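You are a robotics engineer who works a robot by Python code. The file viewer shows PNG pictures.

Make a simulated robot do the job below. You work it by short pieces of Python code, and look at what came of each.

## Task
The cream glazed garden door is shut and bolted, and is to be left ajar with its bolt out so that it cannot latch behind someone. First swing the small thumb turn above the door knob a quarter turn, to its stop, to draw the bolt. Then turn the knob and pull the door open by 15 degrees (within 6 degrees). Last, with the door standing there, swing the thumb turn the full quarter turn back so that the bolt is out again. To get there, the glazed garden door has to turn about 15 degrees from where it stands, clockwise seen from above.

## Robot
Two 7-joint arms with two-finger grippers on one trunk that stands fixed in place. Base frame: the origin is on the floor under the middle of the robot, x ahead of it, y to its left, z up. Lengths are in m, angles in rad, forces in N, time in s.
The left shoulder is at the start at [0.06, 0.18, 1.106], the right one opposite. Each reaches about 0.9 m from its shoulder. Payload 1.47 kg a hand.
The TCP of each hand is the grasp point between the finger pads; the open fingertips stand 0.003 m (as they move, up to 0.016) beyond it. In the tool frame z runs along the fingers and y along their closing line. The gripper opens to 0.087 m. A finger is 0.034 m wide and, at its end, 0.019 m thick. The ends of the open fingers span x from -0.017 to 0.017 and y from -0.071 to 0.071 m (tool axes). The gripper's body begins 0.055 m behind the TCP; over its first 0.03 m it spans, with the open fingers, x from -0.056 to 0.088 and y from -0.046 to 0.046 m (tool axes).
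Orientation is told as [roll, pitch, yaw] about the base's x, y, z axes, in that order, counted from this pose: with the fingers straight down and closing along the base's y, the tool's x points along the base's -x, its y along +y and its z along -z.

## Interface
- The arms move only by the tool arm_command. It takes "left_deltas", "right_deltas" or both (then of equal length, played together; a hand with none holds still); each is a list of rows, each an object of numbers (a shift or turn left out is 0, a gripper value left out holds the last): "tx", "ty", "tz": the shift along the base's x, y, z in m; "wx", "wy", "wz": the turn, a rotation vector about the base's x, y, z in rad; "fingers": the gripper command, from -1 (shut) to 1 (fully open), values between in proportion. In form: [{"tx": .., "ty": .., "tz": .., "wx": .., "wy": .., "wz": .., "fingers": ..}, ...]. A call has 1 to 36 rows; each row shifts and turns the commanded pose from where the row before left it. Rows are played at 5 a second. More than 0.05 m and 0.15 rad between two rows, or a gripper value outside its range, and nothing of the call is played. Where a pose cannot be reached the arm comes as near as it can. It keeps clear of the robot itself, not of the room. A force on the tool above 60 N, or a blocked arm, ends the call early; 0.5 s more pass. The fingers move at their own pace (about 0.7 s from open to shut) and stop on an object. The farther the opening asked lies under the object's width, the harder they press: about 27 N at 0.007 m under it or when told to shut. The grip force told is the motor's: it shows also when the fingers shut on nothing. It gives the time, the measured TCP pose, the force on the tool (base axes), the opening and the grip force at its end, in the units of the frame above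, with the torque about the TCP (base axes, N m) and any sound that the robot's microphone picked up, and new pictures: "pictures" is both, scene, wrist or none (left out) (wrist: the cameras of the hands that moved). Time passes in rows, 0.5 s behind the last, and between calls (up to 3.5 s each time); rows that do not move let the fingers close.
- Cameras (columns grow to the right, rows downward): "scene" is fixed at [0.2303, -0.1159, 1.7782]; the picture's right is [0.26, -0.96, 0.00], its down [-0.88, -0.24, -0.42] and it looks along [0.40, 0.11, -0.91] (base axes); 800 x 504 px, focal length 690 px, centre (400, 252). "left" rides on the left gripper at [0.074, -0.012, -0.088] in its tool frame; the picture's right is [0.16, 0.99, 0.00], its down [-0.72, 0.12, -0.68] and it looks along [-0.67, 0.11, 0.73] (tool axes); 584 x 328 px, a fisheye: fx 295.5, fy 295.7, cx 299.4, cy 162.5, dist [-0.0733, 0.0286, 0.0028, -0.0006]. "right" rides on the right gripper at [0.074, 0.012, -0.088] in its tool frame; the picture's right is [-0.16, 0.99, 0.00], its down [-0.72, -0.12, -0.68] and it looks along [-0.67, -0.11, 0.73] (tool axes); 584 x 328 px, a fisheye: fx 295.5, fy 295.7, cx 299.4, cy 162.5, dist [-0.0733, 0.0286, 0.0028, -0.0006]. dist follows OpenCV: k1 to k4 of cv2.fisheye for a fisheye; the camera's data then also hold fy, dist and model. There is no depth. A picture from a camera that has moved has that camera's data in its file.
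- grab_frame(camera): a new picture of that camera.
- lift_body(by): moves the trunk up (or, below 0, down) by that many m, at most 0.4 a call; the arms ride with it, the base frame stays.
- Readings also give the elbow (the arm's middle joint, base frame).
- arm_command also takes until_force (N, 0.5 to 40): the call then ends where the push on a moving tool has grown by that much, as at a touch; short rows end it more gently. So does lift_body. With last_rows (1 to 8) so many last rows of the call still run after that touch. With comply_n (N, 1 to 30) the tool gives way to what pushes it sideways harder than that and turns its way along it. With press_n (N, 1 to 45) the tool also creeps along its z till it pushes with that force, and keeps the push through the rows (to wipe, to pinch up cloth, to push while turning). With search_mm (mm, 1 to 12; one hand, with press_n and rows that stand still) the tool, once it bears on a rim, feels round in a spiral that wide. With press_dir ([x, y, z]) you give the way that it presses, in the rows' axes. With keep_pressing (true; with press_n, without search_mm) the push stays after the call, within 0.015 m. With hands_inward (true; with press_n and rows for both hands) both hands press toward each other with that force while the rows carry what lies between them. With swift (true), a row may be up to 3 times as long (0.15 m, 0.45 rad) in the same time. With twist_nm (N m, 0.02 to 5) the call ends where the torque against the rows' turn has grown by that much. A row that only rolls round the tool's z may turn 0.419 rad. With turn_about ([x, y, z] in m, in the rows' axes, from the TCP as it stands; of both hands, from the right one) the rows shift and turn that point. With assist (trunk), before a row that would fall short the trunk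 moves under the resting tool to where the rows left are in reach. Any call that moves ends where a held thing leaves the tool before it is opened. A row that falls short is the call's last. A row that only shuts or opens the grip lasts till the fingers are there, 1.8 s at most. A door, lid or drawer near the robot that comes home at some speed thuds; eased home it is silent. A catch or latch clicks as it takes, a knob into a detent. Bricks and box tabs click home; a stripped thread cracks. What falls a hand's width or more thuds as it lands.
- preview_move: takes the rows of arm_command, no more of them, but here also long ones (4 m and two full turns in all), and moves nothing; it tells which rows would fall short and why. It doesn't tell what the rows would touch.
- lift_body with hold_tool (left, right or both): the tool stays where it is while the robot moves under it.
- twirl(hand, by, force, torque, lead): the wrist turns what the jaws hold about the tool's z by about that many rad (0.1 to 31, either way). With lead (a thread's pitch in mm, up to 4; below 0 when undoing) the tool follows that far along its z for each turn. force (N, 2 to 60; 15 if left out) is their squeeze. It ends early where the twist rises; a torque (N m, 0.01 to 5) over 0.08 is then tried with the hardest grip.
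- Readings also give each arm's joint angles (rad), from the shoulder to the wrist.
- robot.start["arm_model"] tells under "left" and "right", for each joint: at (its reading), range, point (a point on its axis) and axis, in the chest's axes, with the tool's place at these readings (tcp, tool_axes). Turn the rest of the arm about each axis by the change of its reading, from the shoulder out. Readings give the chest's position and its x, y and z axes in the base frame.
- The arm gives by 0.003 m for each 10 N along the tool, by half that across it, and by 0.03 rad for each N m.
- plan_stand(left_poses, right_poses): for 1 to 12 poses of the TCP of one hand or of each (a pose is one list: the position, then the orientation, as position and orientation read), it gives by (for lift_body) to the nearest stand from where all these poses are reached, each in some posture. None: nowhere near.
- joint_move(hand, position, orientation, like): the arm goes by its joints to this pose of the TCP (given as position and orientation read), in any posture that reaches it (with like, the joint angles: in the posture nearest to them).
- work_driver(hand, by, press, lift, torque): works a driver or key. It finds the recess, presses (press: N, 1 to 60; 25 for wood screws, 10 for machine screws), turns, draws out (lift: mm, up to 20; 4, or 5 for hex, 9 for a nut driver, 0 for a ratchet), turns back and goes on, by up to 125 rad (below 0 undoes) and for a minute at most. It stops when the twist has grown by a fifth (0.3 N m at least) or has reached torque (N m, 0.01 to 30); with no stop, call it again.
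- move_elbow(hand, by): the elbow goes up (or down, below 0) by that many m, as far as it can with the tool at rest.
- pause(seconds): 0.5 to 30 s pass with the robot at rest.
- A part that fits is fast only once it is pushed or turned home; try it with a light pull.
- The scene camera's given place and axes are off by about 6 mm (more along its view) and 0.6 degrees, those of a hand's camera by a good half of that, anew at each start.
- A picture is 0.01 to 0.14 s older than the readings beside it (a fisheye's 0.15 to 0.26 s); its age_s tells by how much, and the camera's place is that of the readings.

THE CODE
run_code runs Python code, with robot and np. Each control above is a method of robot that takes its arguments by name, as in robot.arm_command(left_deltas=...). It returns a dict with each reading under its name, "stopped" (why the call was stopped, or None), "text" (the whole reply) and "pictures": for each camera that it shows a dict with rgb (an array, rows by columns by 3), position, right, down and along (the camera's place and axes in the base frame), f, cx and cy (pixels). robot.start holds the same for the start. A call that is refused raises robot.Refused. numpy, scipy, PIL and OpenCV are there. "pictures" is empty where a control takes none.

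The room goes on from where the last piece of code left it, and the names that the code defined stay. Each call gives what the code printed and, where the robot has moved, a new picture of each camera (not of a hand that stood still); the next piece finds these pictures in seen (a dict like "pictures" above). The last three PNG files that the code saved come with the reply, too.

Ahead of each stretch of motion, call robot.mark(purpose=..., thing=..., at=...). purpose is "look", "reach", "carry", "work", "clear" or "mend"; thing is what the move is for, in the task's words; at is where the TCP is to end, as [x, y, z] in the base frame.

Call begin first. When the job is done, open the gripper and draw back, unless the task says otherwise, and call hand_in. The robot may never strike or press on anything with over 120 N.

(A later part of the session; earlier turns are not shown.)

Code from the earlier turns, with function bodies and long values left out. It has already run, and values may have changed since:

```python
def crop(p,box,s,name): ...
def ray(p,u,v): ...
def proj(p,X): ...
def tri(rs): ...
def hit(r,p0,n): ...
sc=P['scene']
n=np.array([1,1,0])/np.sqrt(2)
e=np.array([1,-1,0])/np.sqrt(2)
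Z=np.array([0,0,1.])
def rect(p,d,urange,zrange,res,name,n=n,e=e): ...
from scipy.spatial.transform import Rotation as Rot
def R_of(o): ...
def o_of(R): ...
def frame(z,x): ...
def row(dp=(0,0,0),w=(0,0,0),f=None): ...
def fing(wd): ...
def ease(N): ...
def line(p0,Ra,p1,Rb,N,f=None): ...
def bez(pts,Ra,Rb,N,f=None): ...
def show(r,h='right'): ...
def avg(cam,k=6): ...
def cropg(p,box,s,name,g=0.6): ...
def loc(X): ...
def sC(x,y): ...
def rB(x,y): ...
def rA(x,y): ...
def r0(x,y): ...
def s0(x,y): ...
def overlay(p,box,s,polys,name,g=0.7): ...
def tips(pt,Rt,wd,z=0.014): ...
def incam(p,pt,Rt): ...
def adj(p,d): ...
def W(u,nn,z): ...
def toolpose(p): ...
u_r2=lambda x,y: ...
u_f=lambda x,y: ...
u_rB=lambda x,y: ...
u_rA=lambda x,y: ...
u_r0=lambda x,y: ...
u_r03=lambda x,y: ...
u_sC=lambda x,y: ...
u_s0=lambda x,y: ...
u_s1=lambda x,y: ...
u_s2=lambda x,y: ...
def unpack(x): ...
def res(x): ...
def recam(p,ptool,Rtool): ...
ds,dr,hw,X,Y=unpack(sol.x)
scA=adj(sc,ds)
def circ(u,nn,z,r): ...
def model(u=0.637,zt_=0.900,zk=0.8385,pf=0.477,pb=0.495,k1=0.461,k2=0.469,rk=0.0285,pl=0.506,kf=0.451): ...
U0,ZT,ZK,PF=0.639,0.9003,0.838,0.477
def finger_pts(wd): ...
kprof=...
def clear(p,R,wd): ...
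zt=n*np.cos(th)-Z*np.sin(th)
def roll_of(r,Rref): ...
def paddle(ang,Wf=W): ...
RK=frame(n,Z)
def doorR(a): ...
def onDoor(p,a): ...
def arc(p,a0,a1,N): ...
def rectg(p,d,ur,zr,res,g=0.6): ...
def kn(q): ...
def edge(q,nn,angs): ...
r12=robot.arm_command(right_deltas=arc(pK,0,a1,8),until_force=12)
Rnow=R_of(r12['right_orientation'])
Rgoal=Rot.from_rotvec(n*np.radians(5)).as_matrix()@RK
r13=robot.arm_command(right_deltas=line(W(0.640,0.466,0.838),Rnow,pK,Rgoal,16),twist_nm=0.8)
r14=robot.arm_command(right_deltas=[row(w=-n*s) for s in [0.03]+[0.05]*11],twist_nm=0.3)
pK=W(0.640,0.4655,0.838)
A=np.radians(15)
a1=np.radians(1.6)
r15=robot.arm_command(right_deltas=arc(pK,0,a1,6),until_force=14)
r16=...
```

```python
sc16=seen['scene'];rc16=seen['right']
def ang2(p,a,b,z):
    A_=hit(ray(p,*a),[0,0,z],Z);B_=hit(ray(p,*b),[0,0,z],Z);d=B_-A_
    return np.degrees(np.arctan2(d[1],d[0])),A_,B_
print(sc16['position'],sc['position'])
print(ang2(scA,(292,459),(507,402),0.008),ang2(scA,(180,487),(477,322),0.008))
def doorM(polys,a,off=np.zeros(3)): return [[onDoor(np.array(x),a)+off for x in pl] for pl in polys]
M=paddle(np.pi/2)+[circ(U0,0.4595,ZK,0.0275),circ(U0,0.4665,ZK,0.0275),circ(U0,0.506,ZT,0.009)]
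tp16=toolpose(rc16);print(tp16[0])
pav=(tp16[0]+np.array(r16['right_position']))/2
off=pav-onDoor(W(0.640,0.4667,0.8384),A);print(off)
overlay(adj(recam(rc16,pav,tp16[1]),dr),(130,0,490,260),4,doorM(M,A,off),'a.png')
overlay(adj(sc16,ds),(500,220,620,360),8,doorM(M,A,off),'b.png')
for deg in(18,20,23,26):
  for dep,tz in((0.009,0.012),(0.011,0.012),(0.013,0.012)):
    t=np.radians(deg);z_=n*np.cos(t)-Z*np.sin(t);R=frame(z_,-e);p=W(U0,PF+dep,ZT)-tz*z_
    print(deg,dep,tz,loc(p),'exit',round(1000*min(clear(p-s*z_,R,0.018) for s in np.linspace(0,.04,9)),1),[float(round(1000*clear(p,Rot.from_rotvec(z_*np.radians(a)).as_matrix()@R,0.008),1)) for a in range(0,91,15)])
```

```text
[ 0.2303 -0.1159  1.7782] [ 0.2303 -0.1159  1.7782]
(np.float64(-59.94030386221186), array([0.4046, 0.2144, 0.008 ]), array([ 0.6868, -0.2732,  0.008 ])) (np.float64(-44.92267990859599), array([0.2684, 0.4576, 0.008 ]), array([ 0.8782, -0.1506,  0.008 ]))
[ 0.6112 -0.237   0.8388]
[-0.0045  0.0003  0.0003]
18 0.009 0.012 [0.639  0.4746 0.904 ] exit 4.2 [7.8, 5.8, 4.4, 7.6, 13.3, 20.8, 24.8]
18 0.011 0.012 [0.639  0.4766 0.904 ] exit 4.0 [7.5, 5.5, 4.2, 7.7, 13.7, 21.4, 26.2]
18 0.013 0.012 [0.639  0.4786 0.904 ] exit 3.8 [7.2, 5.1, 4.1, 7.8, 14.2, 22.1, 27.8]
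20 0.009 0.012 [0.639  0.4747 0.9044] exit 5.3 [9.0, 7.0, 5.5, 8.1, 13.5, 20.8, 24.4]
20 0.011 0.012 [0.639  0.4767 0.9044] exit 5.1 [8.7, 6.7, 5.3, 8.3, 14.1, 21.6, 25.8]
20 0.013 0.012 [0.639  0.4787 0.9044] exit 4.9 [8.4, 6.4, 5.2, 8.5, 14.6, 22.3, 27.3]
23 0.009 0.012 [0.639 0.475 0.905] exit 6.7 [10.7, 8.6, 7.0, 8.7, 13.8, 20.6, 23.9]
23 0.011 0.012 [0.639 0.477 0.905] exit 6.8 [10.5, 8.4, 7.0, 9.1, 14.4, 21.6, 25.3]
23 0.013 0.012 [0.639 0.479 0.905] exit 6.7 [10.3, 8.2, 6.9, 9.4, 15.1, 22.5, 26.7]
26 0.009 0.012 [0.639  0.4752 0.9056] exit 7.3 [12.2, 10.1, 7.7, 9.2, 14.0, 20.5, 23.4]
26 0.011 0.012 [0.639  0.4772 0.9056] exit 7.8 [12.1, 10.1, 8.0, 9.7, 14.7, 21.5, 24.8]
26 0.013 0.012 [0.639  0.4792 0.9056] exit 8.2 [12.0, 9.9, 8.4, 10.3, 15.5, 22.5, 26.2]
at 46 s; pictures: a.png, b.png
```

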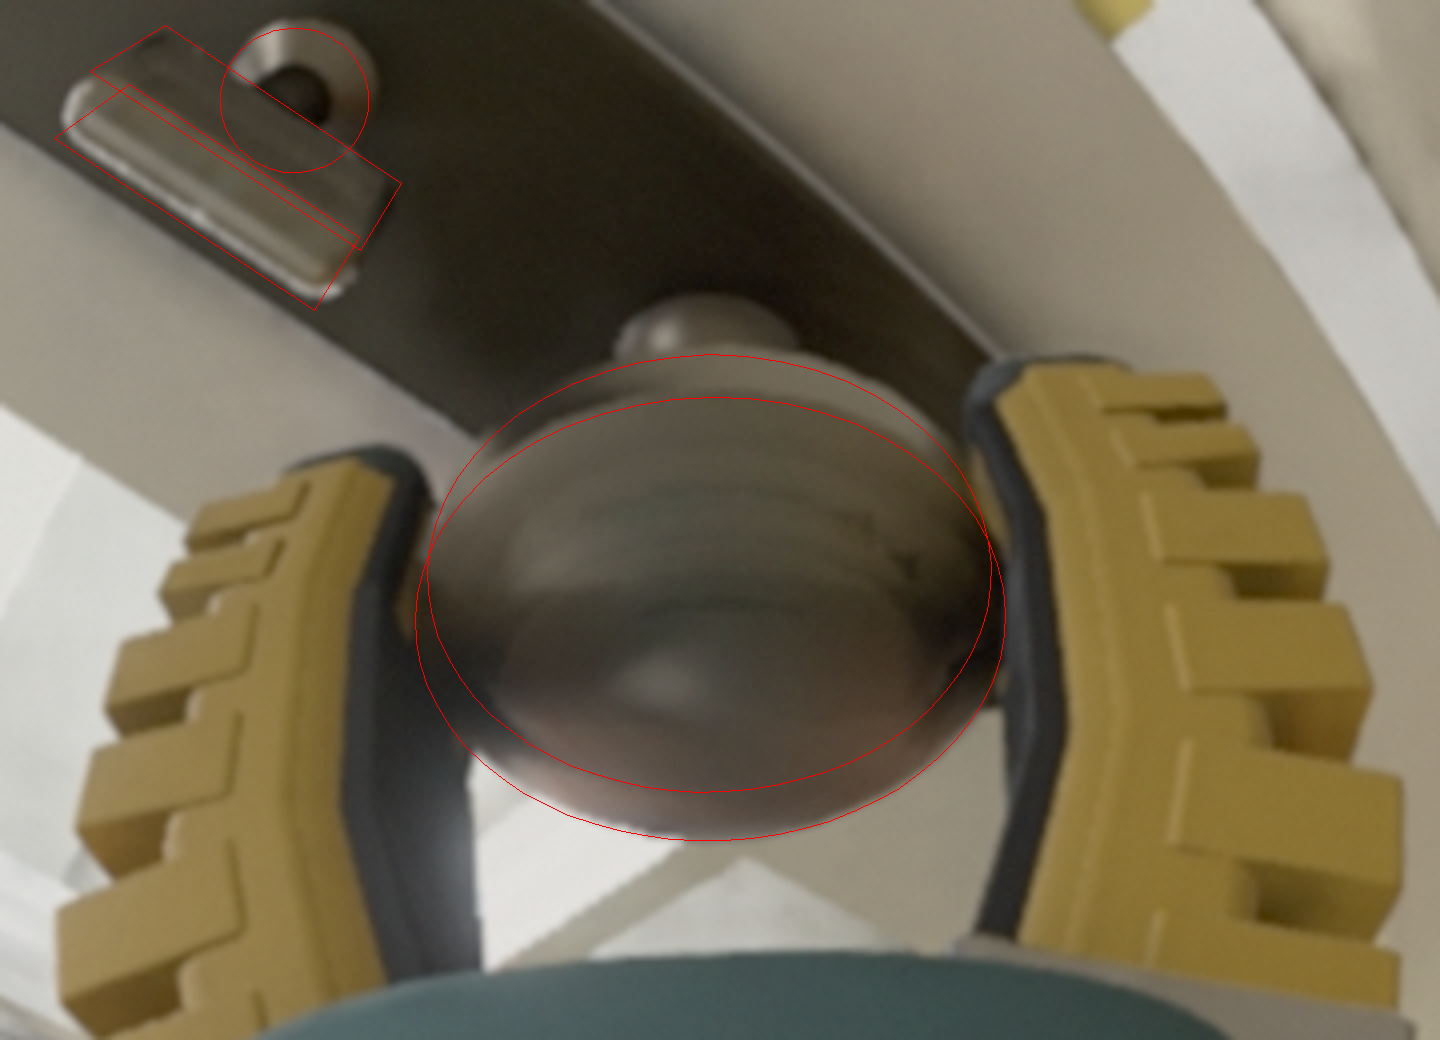

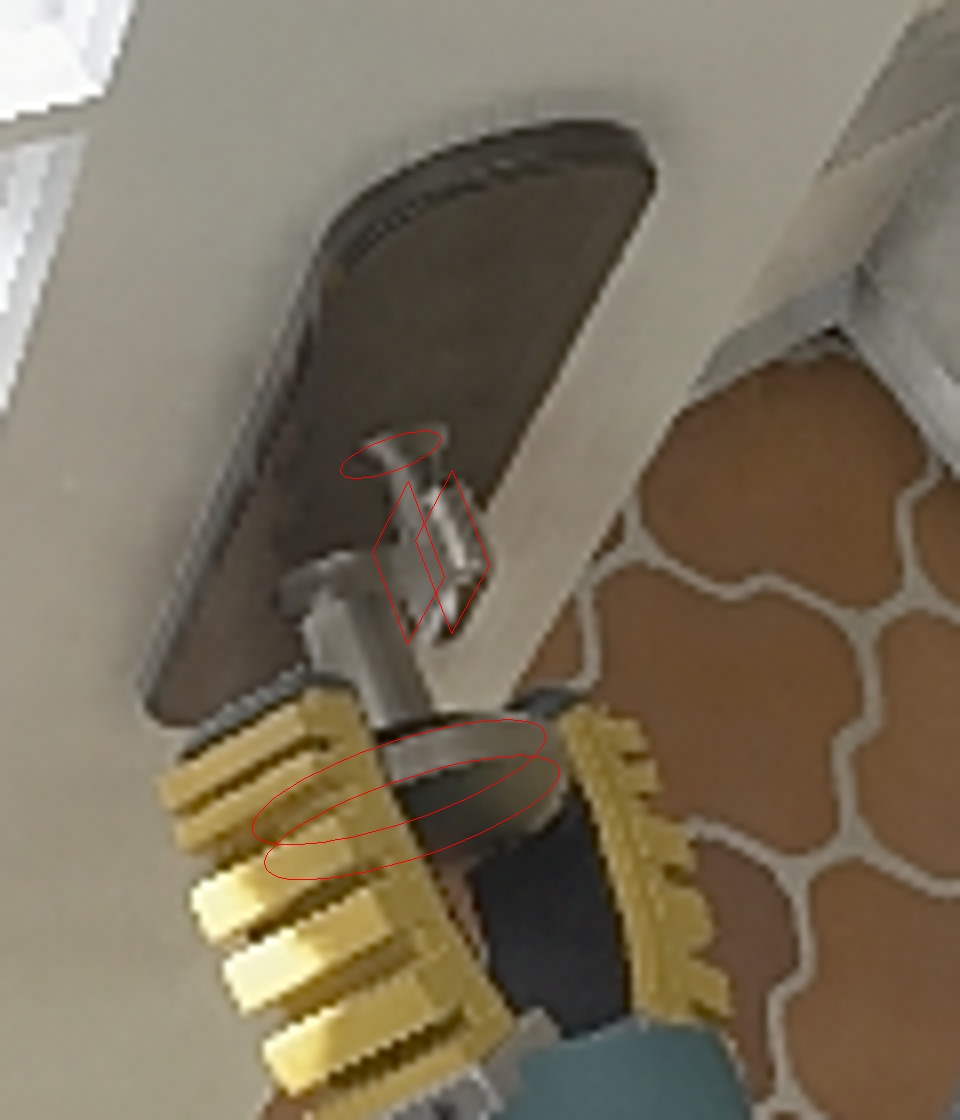

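```python
D=doorR(A);n2=D@n;e2=D@e;zt2=D@zt
off=off+0.0005*n2+0.0003*e2
cmdp=np.array([0.6114,-0.2372,0.8383]);cmdR=R_of(r16['right_orientation'])
pT=onDoor(W(U0,0.4775,0.9044),A)+off
RT=frame(zt2,Z)
N=11;s=ease(N)
ro0=Rot.from_matrix((D@RK).T@cmdR).as_rotvec()
def sm(q): q=np.clip(q,0,1);return 3*q*q-2*q**3
ctrl=[cmdp,cmdp-0.02*n2+0.005*Z,pT-0.025*n2,pT]
def Bz(pts,t):
    q=[np.array(p,float) for p in pts]
    while len(q)>1: q=[(1-t)*a+t*b for a,b in zip(q[:-1],q[1:])]
    return q[0]
wp=Rot.from_matrix(RT@(D@RK).T).as_rotvec()
ps=[Bz(ctrl,t) for t in s]
Rs=[Rot.from_rotvec(wp*t).as_matrix()@D@RK@Rot.from_rotvec(ro0*(1-min(1,t/0.55))).as_matrix() for t in s]
def inner_clear(p,R):
    Xw=p+np.array([(x,sg*y,z) for y,z in np.linspace((0.040,0.005),(0.022,-0.03),10) for x in np.linspace(-.017,.017,9) for sg in(-1,1)])@R.T
    Xw=np.array([onDoor(x-off,-A) for x in Xw])
    rr=np.hypot(Xw@e-U0,Xw[:,2]-ZK);nn=Xw@n
    return float(np.min(np.hypot(rr[:,None]-kprof[:,0],nn[:,None]-kprof[:,1])))
cl=[round(1000*inner_clear(p,R),1) for p,R in zip(ps,Rs)];print(cl)
rows=[row(f=fing(0.08))]+[row(ps[i+1]-ps[i],Rot.from_matrix(Rs[i+1]@Rs[i].T).as_rotvec()) for i in range(N)]
for q in rows[-2:]: q['fingers']=fing(0.03)
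print(max(np.linalg.norm([q['wx'],q['wy'],q['wz']]) for q in rows))
print(robot.preview_move(right_deltas=rows+[row(w=-zt2*1.65),row(-0.12*zt2)])['text'])
if min(cl)>4:
    robot.mark(purpose='reach',thing='thumb turn',at=pT.tolist())
    r17=robot.arm_command(right_deltas=rows)
    show(r17);print(pT,roll_of(r17,RT))
    rc17=robot.grab_frame(camera='right')['pictures']['right']
    tp=toolpose(rc17);print(tp[0])
    overlay(adj(recam(rc17,(tp[0]+np.array(r17['right_position'])+pT)/3,tp[1]),dr),(230,55,390,245),6,doorM(M,A,off),'a.png')
```

```text
[4.5, 6.6, 7.5, 7.7, 8.4, 11.3, 17.4, 22.9, 28.3, 32.2, 34.5, 35.2]
0.14354754718160773
every row is in reach
stopped: None
  time 49.9
  right_position [0.6234, -0.2311, 0.9043]
  right_orientation [0.016, 1.223, -2.605]
  right_force [-0.3, -0.7, 0.5]
  right_wrist_torque [-0.02, 0.01, 0.0]
  right_gripper_width 0.0315
  right_grasp_force 4.0
  right_joint angles [0.862, 0.916, 0.555, 1.967, 2.187, 0.529, -0.346]
  right_elbow [0.278, -0.4559, 1.2134]
  right joints allow a turn about the tool's z of [4.363, -4.014]
  chest position [0.0306, 0.0009, 1.1048]
  heard thud
[ 0.6205 -0.2306  0.9047] [-0.217   0.0748 -0.2536]
[ 0.6224 -0.23    0.9033]
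at 50 s; pictures: scene, right, a.png
```

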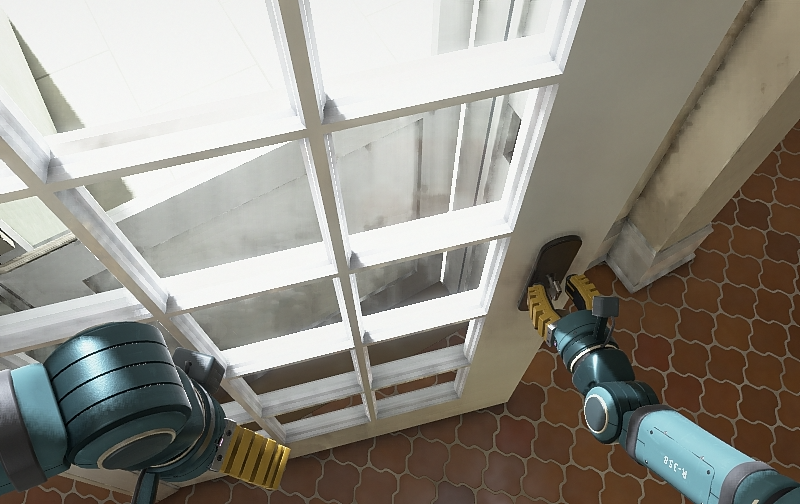

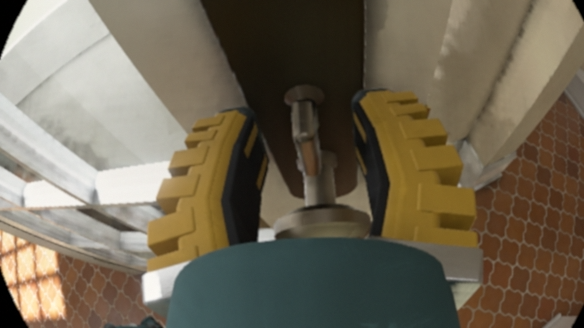

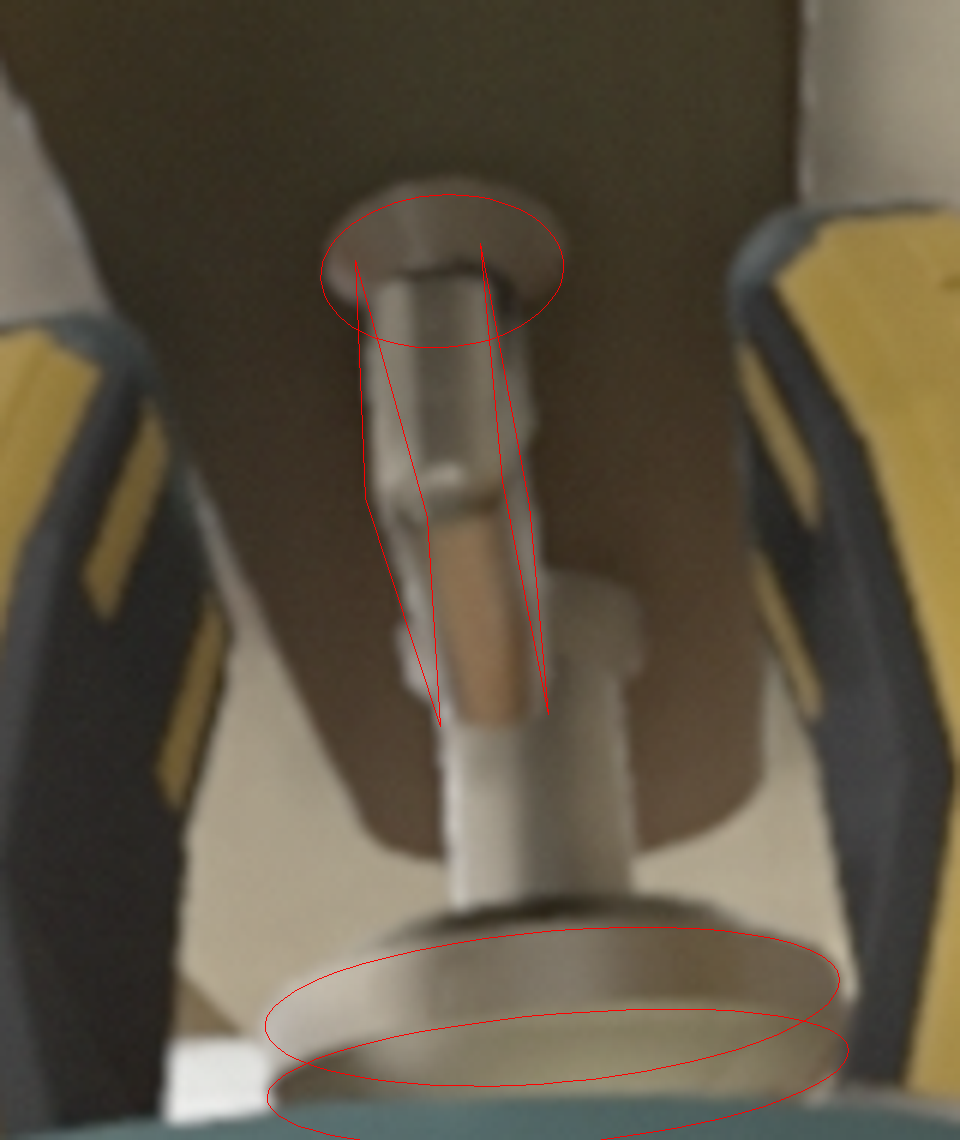

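```python
sc17=seen['scene']
robot.mark(purpose='work',thing='thumb turn',at=np.array(r17['right_position']).tolist())
r18=robot.arm_command(right_deltas=[row(f=fing(0.002))])
show(r18)
steps=[0.03,0.05,0.07,0.09]+[0.11]*10+[0.09,0.07,0.05,0.04,0.03,0.02]
print(np.degrees(sum(steps)))
r19=robot.arm_command(right_deltas=[row(w=-zt2*s) for s in steps],twist_nm=0.5)
show(r19);print(roll_of(r19,RT),np.array(r19['right_wrist_torque'])@n2)
rc19=robot.grab_frame(camera='right')['pictures']['right']
tp=toolpose(rc19);print(tp[0])
overlay(adj(recam(rc19,(tp[0]+np.array(r19['right_position']))/2,tp[1]),dr),(220,60,400,240),6,doorM(paddle(0),A,off),'a.png')
```

```text
stopped: None
  time 50.6
  right_position [0.6213, -0.2301, 0.904]
  right_orientation [0.015, 1.225, -2.605]
  right_force [-1.7, 0.8, 1.3]
  right_mean force [-0.48, 0.22, 0.11]
  right_wrist_torque [-0.01, -0.01, 0.0]
  right_gripper_width 0.003
  right_grasp_force 23.0
  right_joint angles [0.864, 0.915, 0.557, 1.969, 2.183, 0.529, -0.344]
  right_elbow [0.2773, -0.4568, 1.2138]
  right joints allow a turn about the tool's z of [4.363, -4.014]
  chest position [0.0302, 0.001, 1.1049]
93.96507840145502
stopped: None
  time 54.8
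  right_position [0.6216, -0.2305, 0.9023]
  right_orientation [1.227, -0.049, -1.03]
  right_force [-1.3, 2.5, 0.2]
  right_wrist_torque [0.5, 0.05, -0.06]
  right_gripper_width 0.0048
  right_grasp_force 24.7
  right_joint angles [0.529, 0.827, 0.134, 1.97, 2.142, 0.782, -1.702]
  right_elbow [0.3147, -0.3914, 1.265]
  right joints allow a turn about the tool's z of [5.934, -2.443]
  chest position [0.0308, 0.001, 1.1052]
[ -0.2789   0.2368 -92.9749] 0.45801270189221926
[ 0.6204 -0.2304  0.903 ]
at 55 s; pictures: scene, right, a.png
```

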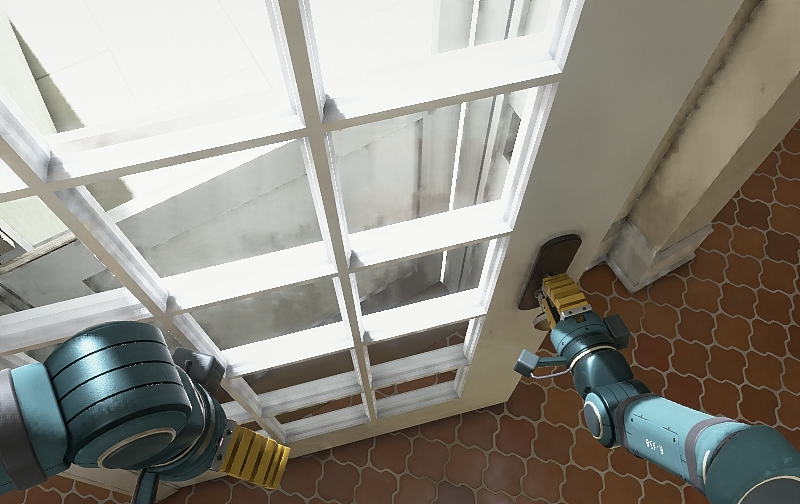

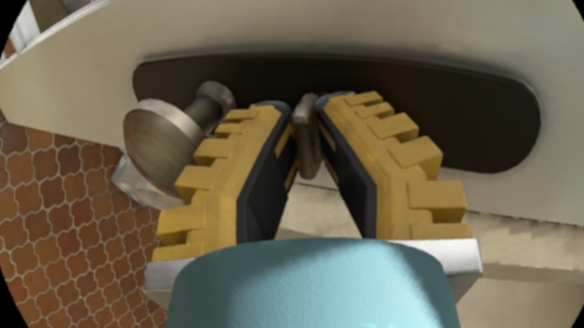

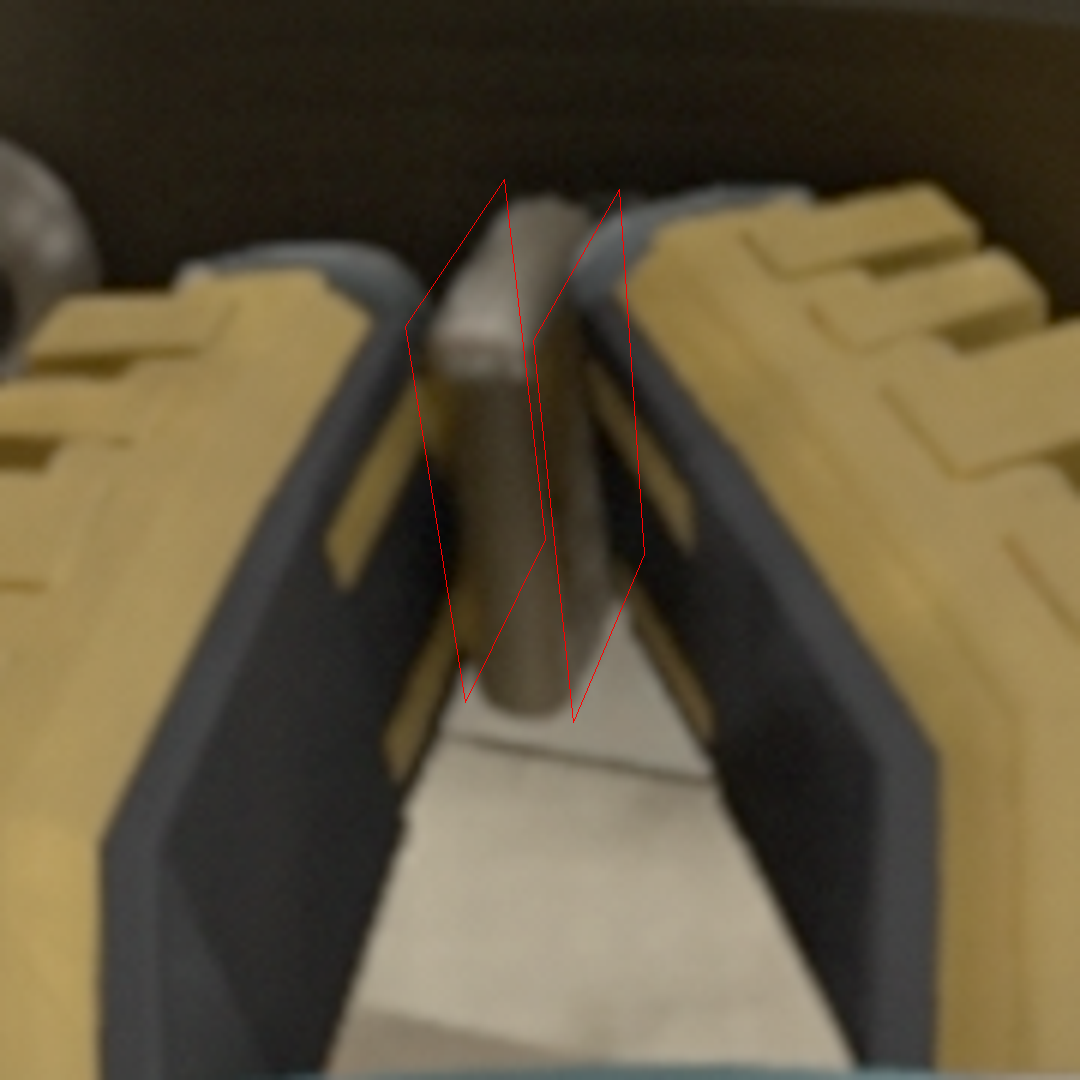

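```python
p0=np.array(r19['right_position']);pE=p0-0.15*zt2+0.04*e2
N=12;s=np.linspace(0,1,N+1);s=0.25*s+0.75*(3*s*s-2*s**3)
ps=[Bz([p0,p0-0.06*zt2,p0-0.11*zt2,pE],t) for t in s]
rows=[row(f=fing(0.017))]+[row(ps[i+1]-ps[i],f=(1 if np.linalg.norm(ps[i]-p0)>0.07 else None)) for i in range(N)]
print(robot.preview_move(right_deltas=rows)['text'])
robot.mark(purpose='clear',thing='thumb turn',at=pE.tolist())
r20=robot.arm_command(right_deltas=rows)
show(r20)
```

```text
every row is in reach
stopped: None
  time 58.3
  right_position [0.5205, -0.337, 0.9555]
  right_orientation [1.224, -0.071, -1.024]
  right_force [0.7, -0.8, -0.7]
  right_wrist_torque [0.01, -0.01, 0.01]
  right_gripper_width 0.0872
  right_grasp_force 0.0
  right_joint angles [0.752, 0.55, 0.049, 2.147, 1.765, 0.894, -1.492]
  right_elbow [0.2207, -0.4218, 1.3269]
  right joints allow a turn about the tool's z of [4.538, -1.571]
  chest position [0.0305, 0.0, 1.1062]
at 58 s; pictures: scene, right
```

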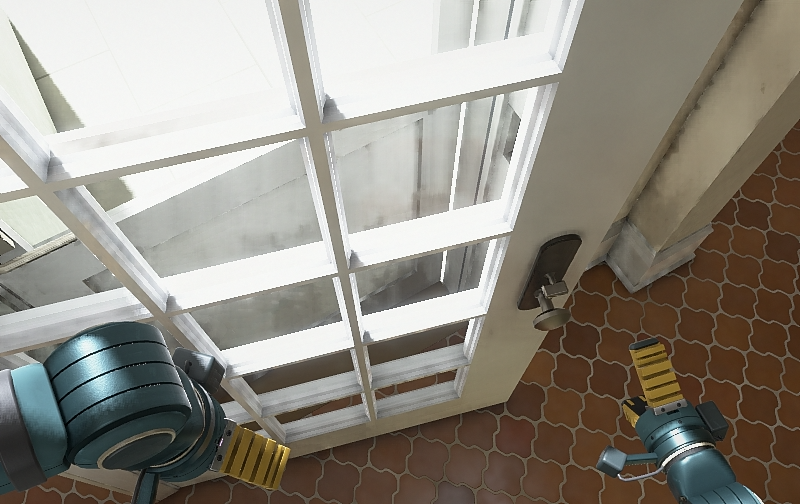

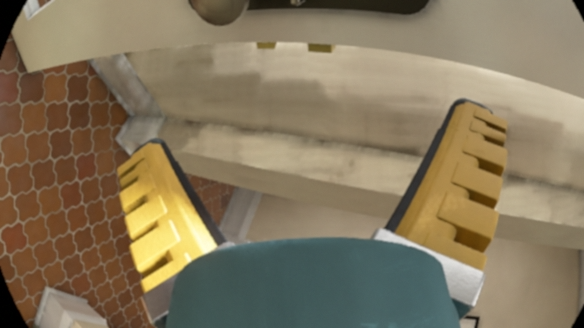

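```python
scF=seen['scene']
print(ang2(scA,(292,459),(506,402),0.008)[0])
overlay(adj(scF,ds),(510,250,590,340),10,doorM(paddle(0),A,off+0.002*n2+0.002*e2),'a.png')
cropg(seen['right'],(180,0,440,90),5,'b.png',0.8)
overlay(adj(scF,ds),(270,370,540,480),5,[[onDoor(W(u,0.5146,0.008),np.radians(a)) for u in(0.1,0.7275)] for a in(9,15,21)],'c.png')
```

```text
-59.87379265805619
at 58 s; pictures: a.png, b.png, c.png
```

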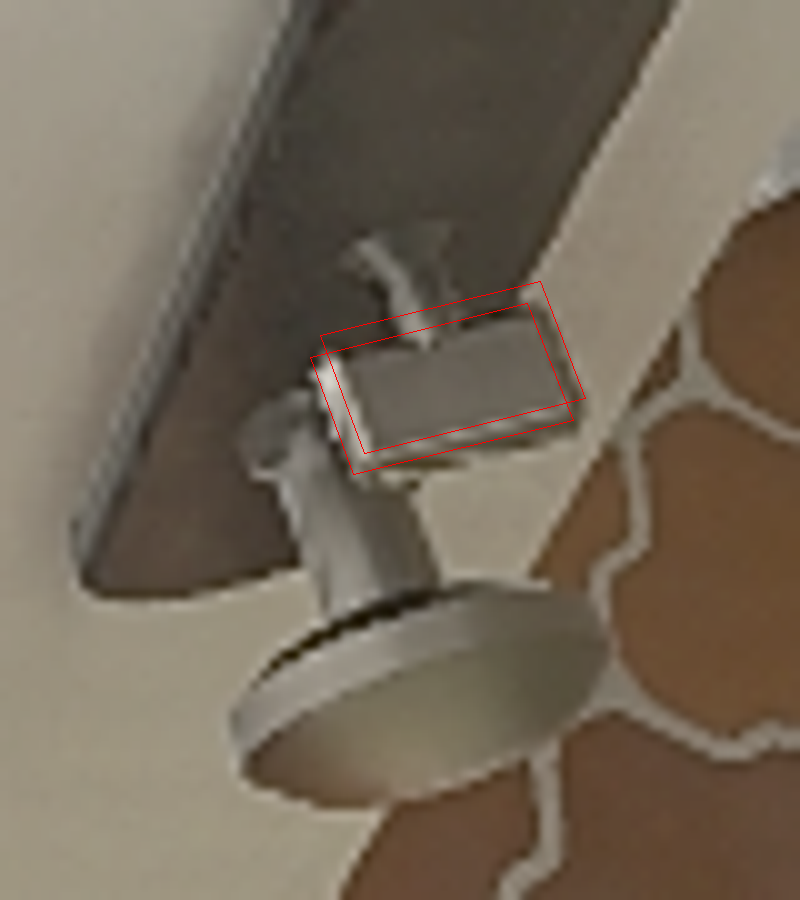

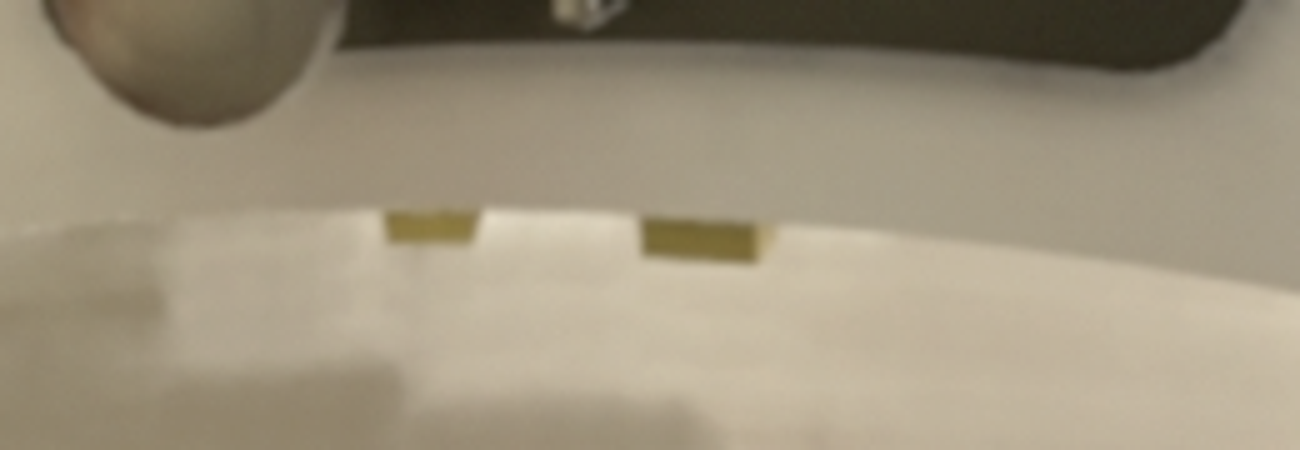

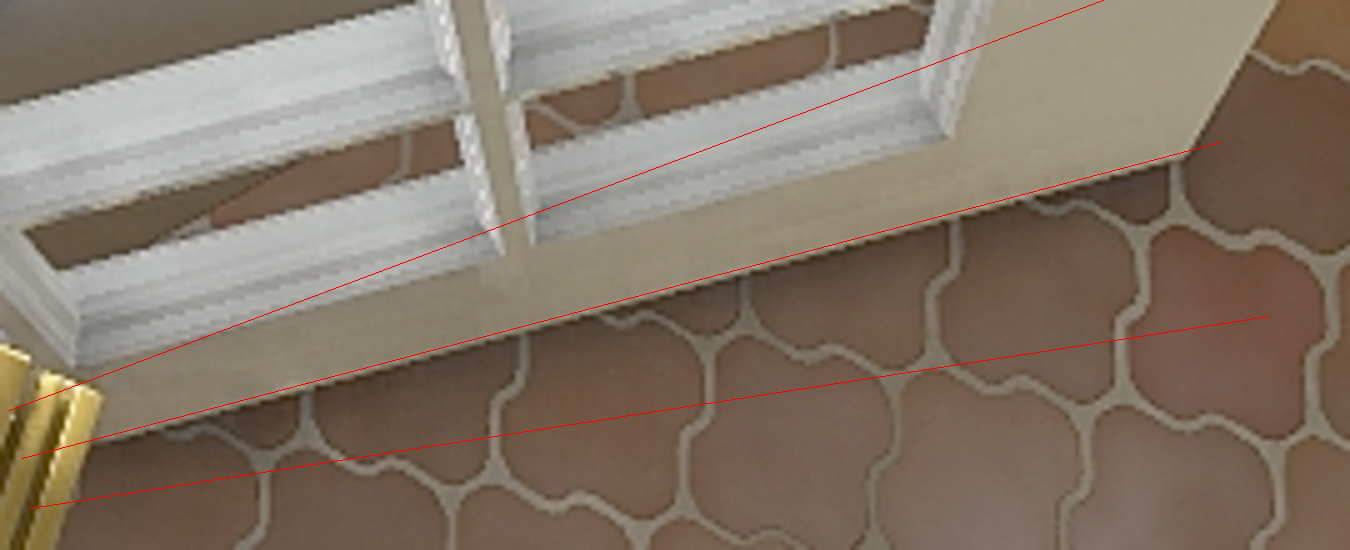

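Request:
hand_in()

```text
Handed in.
```

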